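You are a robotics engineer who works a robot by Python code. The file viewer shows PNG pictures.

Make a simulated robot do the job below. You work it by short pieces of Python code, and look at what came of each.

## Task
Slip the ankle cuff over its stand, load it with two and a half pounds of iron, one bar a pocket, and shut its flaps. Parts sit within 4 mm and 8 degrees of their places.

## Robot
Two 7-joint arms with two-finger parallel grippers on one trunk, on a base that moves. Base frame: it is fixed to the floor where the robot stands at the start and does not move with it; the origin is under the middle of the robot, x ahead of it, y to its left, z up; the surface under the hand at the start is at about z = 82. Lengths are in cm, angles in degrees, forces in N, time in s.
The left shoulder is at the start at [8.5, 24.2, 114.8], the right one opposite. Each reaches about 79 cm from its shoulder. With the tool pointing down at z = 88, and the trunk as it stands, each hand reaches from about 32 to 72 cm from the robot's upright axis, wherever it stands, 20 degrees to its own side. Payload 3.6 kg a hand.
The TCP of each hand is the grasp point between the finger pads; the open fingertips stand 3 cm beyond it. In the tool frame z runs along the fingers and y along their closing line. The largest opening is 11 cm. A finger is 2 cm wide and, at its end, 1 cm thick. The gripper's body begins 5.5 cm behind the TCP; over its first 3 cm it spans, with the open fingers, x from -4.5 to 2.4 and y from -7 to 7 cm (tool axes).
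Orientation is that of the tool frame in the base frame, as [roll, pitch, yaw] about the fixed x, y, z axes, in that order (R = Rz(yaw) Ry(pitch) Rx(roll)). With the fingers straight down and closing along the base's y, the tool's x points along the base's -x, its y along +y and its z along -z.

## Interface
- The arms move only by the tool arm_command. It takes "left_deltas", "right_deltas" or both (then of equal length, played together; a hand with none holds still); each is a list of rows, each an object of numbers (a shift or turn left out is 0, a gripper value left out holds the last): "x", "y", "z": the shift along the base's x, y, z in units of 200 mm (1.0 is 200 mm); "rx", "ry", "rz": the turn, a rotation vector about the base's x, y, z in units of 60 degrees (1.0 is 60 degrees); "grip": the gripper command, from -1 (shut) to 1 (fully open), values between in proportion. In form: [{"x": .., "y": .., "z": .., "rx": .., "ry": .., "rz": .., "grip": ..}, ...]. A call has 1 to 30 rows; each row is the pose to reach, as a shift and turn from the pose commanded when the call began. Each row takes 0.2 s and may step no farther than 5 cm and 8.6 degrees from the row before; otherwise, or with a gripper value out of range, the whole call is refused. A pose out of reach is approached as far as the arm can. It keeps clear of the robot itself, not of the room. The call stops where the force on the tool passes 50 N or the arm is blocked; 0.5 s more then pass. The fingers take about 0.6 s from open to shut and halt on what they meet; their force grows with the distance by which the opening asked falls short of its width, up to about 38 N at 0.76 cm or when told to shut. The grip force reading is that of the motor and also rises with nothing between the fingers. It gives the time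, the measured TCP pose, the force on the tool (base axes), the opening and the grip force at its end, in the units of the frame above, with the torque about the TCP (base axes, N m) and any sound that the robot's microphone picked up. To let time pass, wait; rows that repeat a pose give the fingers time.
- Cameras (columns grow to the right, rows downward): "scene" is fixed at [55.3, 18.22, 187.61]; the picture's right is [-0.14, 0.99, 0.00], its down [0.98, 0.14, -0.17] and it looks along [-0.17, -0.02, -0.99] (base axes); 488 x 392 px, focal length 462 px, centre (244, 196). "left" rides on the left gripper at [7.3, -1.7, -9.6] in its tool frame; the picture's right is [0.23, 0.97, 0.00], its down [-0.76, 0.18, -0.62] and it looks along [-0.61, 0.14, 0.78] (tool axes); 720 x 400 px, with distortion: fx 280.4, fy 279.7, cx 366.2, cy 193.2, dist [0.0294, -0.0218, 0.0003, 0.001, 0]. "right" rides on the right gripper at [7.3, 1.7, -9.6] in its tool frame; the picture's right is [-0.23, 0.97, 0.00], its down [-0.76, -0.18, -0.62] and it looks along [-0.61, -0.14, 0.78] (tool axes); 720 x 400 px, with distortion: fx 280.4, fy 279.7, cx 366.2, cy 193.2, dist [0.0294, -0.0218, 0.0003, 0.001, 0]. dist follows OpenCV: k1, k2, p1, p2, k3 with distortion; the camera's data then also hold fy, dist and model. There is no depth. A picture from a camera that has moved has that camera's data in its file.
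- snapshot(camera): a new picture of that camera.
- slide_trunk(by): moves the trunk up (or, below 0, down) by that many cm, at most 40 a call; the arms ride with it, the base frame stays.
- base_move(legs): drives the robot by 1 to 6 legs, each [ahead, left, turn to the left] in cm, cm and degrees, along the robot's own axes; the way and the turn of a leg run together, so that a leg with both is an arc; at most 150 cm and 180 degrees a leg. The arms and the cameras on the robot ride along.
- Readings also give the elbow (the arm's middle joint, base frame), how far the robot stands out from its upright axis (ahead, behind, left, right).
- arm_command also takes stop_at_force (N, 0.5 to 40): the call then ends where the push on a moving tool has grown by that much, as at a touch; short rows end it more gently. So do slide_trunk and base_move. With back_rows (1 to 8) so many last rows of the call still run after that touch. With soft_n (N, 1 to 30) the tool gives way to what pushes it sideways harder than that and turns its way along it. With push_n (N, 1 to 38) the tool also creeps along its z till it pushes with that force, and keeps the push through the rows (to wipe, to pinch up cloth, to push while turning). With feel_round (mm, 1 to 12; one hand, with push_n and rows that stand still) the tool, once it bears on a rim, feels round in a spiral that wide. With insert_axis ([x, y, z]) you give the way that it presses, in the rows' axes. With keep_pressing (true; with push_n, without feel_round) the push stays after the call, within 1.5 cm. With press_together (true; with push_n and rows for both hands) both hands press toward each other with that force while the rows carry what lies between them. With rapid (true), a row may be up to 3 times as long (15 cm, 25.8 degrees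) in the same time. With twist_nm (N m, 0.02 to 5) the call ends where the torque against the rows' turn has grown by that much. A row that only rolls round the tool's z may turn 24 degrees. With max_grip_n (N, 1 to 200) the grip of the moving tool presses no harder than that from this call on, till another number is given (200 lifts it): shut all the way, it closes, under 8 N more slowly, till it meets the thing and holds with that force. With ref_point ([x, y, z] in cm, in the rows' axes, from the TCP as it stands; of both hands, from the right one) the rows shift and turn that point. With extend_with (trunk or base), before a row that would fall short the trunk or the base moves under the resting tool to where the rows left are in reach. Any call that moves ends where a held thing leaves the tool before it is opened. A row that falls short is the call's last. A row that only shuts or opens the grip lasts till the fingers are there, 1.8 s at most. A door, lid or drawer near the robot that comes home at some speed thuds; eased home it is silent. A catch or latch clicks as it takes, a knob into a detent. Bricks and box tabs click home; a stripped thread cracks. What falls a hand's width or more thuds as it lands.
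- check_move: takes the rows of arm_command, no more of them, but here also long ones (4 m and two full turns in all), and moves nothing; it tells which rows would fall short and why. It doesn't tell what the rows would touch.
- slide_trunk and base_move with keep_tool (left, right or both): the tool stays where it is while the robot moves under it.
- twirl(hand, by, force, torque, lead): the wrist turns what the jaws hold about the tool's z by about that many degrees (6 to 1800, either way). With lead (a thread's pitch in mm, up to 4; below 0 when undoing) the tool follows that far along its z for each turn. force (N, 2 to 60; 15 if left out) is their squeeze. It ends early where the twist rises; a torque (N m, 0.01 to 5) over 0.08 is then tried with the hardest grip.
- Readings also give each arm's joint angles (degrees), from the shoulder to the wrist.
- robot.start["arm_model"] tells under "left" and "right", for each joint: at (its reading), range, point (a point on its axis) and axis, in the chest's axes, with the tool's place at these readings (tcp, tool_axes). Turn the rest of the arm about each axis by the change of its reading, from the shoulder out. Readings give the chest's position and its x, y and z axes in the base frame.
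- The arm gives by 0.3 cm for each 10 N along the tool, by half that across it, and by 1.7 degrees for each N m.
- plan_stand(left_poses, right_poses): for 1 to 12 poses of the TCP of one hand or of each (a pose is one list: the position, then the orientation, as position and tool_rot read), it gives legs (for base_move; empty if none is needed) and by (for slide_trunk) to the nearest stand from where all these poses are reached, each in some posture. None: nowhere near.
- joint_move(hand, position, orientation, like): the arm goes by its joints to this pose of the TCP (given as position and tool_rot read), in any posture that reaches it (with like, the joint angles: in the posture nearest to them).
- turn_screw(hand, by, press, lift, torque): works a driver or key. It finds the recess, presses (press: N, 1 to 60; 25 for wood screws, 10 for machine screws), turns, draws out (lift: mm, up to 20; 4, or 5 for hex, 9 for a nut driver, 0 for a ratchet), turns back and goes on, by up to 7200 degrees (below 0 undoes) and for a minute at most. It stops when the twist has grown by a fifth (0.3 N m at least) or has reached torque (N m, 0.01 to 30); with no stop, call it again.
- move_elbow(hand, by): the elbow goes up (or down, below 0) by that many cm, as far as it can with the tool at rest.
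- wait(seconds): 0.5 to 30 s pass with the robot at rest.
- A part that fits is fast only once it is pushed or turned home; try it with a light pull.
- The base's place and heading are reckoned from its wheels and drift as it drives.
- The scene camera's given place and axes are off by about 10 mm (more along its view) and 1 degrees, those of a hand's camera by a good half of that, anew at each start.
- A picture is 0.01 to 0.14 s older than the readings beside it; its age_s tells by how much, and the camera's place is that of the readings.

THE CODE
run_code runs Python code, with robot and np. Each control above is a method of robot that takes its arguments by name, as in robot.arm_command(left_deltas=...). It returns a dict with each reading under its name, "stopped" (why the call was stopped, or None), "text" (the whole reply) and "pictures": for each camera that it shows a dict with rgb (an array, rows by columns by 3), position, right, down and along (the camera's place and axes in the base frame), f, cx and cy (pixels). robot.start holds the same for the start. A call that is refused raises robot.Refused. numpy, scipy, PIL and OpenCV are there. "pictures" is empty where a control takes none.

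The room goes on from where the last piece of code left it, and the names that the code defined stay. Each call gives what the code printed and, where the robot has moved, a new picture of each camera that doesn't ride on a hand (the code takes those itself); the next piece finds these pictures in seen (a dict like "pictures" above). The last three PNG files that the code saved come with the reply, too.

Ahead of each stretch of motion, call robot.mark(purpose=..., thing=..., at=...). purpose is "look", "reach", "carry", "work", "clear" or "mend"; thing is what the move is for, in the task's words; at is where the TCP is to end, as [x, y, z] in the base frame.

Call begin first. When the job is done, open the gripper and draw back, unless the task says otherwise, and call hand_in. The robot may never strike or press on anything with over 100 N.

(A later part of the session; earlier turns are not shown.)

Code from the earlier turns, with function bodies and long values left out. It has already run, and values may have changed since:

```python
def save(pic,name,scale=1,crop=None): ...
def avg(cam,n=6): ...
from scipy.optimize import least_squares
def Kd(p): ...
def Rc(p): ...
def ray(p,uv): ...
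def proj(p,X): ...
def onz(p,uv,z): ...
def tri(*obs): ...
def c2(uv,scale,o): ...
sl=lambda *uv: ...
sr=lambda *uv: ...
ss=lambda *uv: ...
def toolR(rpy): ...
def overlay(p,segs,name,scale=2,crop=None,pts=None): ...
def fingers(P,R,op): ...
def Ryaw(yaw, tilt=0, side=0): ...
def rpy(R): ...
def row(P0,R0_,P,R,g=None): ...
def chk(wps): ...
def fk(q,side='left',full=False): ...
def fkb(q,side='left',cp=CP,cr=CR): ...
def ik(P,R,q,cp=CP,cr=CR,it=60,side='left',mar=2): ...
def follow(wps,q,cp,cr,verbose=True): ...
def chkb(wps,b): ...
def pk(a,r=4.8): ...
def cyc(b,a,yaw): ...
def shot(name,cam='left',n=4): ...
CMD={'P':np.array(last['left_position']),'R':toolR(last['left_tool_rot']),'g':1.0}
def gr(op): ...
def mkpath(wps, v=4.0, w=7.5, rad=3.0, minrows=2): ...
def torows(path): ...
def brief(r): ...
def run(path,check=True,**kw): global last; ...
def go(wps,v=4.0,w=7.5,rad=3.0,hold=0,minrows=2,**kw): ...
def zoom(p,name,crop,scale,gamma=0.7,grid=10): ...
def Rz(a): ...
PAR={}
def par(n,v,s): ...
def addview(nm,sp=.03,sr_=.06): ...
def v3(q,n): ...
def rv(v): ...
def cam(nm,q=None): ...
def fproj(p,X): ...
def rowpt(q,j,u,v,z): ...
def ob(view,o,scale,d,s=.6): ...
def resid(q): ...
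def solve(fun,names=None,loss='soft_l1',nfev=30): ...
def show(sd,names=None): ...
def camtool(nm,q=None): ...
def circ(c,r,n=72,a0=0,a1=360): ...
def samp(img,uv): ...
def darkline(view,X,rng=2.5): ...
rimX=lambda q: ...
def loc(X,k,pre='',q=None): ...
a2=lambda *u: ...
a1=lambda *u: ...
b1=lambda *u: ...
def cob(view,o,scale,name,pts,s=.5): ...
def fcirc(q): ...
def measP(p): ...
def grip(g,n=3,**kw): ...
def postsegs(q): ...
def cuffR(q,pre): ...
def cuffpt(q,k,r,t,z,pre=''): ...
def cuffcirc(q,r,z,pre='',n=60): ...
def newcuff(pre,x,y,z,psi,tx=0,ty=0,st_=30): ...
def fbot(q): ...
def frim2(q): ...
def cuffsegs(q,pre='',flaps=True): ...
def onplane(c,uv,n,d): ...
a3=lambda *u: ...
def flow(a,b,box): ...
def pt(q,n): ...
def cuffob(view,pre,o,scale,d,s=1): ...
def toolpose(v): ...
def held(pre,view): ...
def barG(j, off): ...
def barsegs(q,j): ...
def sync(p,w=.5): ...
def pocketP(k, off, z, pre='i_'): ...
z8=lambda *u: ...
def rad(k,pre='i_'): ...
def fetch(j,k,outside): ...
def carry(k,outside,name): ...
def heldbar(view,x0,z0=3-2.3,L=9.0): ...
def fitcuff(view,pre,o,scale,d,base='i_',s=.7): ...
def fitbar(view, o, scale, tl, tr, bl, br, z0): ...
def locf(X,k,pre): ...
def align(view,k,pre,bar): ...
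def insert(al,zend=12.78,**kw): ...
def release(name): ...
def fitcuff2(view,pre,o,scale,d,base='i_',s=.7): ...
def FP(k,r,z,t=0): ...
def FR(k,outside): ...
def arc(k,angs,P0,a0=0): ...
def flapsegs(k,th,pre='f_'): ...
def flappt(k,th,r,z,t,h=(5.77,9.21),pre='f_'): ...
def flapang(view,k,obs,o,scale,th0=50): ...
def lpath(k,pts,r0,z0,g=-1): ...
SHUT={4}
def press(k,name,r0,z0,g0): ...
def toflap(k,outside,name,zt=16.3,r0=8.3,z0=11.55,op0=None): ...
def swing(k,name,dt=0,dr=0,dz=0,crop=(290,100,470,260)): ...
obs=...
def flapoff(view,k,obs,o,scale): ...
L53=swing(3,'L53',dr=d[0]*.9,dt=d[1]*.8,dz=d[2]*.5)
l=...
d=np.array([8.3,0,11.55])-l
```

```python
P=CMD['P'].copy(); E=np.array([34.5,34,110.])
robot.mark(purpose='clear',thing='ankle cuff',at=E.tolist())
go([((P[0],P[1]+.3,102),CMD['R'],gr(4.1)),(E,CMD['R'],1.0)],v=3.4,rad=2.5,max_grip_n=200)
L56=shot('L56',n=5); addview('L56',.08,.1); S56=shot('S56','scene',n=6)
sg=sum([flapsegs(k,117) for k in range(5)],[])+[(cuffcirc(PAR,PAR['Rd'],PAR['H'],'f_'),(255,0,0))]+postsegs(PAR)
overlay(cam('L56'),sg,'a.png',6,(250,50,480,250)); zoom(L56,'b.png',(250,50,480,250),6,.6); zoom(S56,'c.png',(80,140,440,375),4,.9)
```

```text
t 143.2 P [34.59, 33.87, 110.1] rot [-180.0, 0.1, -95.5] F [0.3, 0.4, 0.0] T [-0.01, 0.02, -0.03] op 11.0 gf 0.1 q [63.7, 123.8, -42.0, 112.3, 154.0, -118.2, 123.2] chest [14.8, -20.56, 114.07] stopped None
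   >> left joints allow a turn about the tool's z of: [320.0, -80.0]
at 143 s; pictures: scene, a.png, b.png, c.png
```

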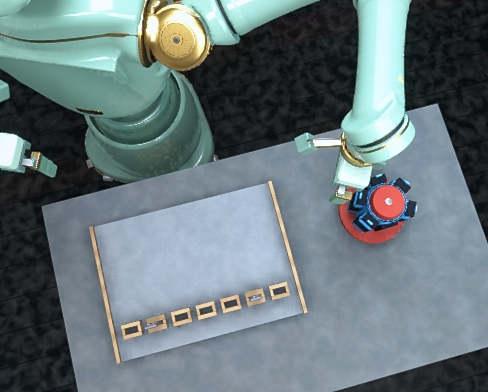

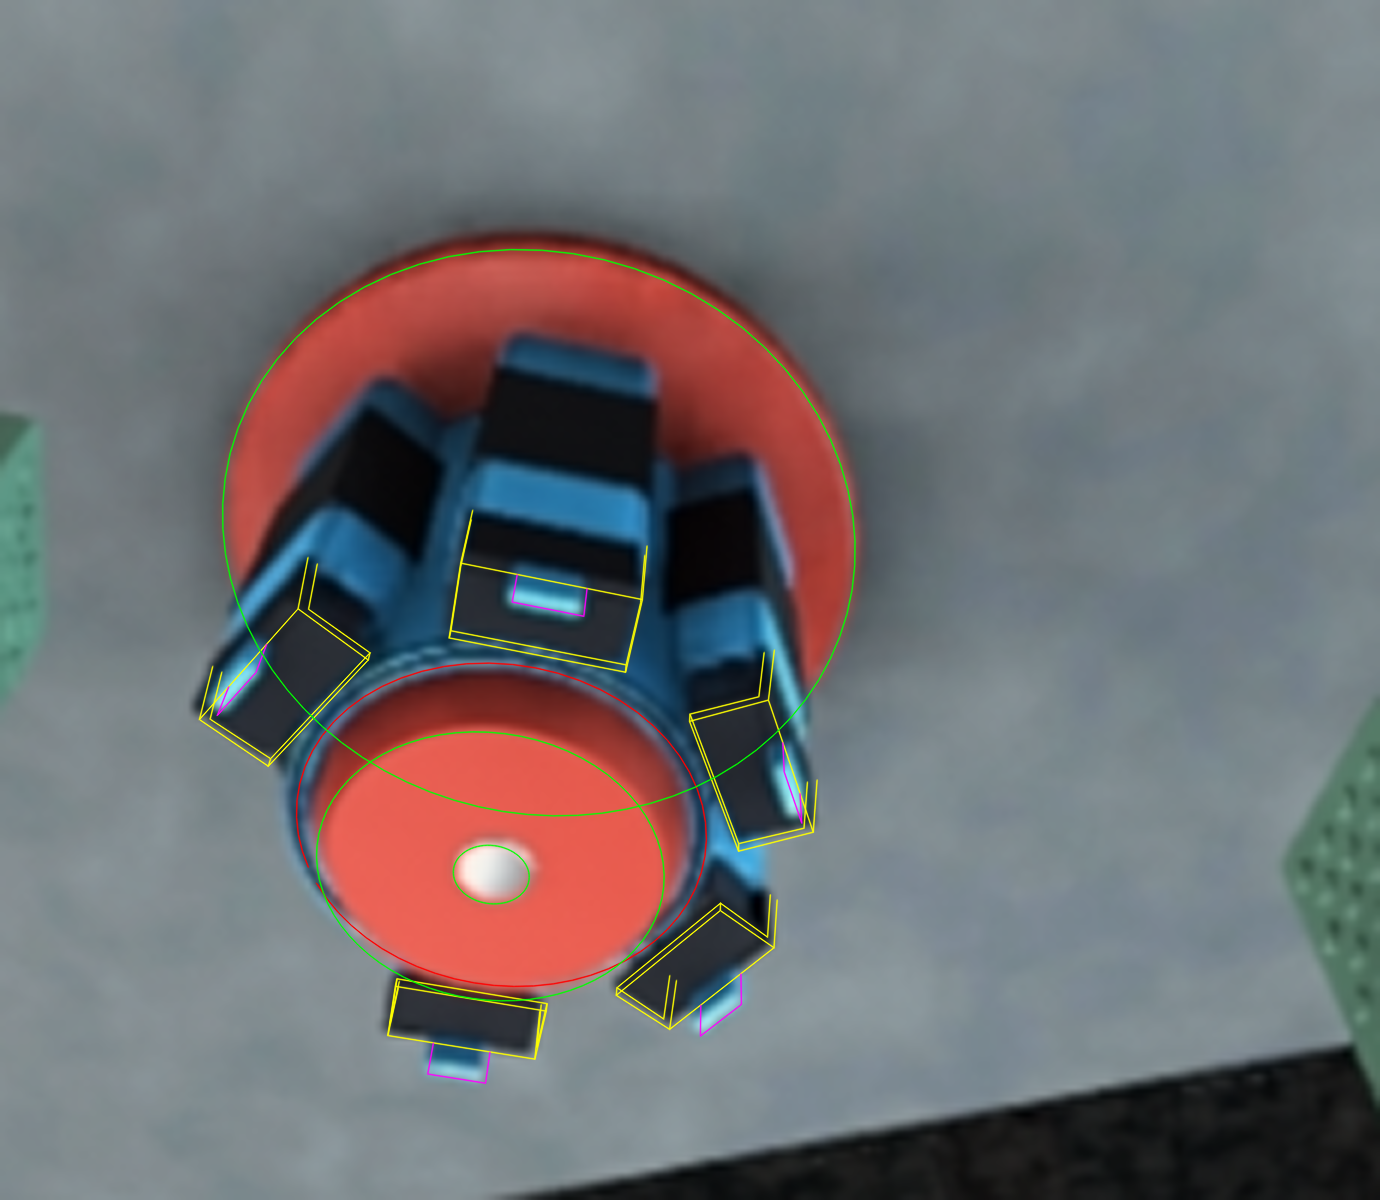

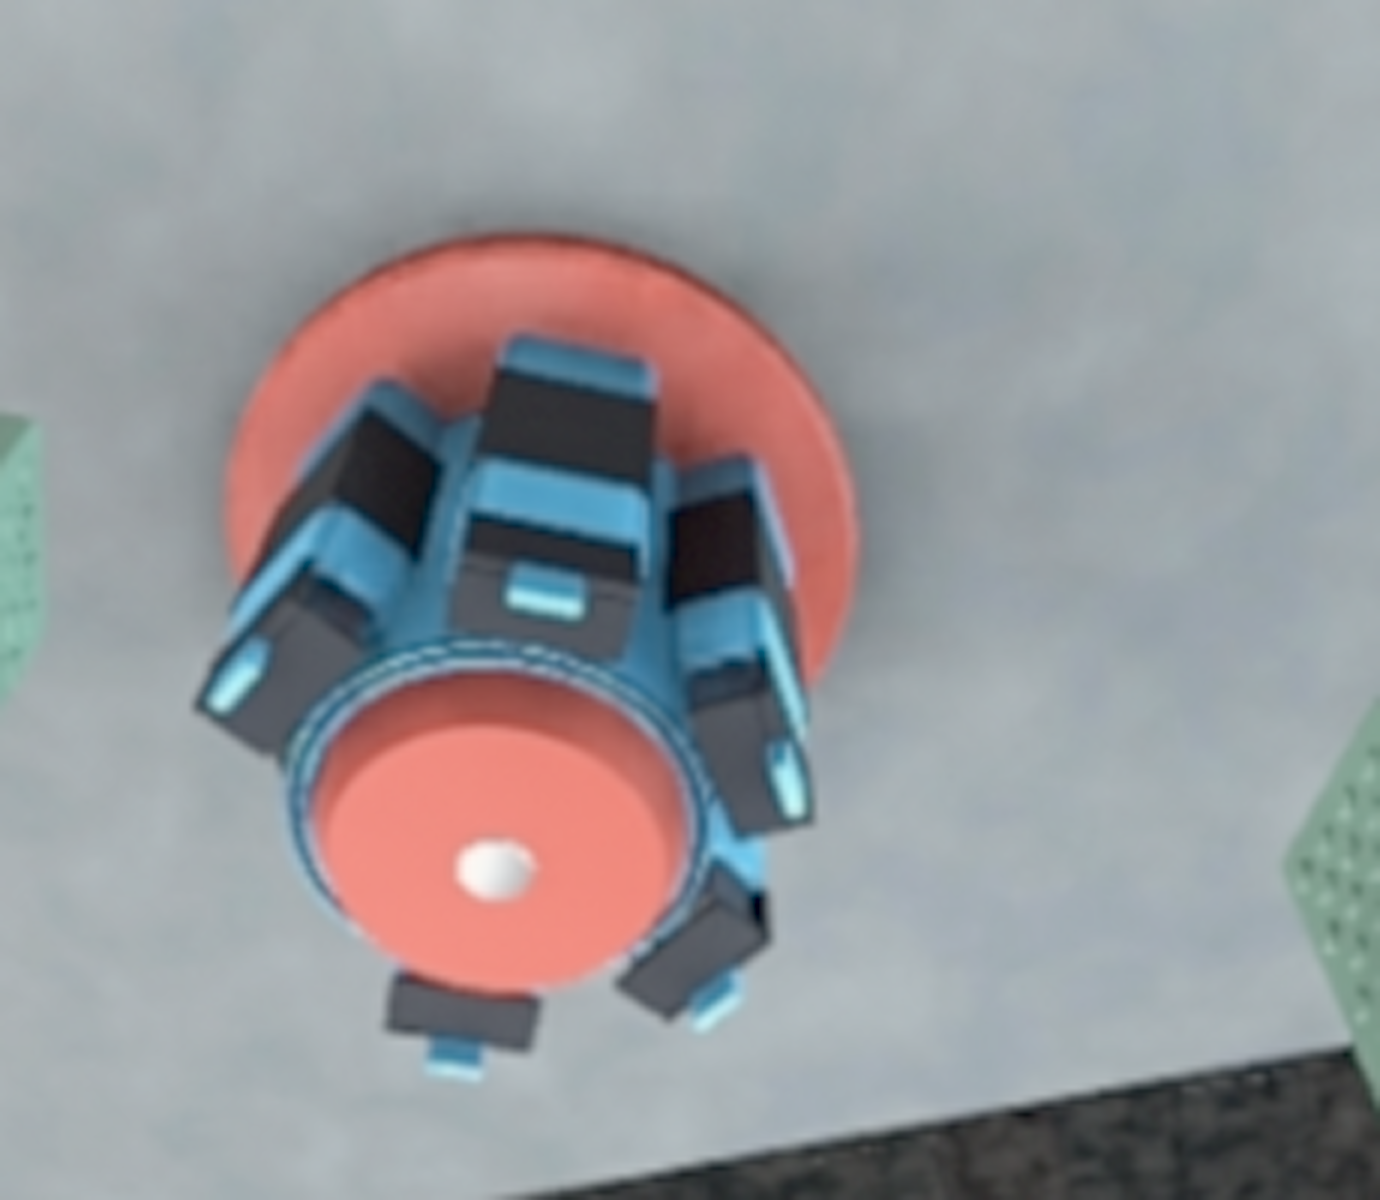

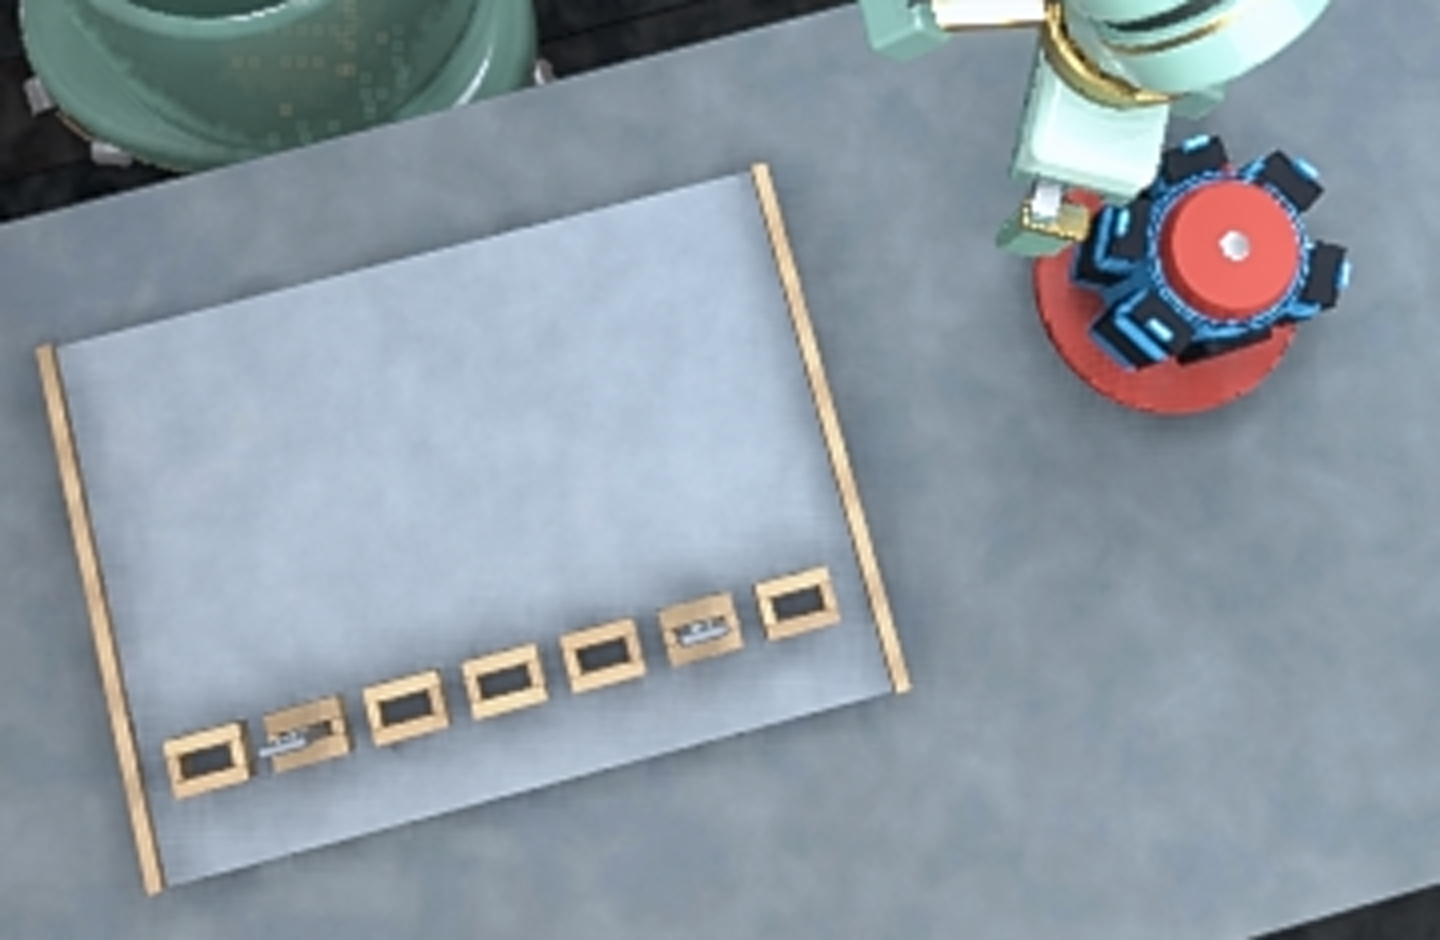

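Request:
hand_in()

```text
Handed in.
```

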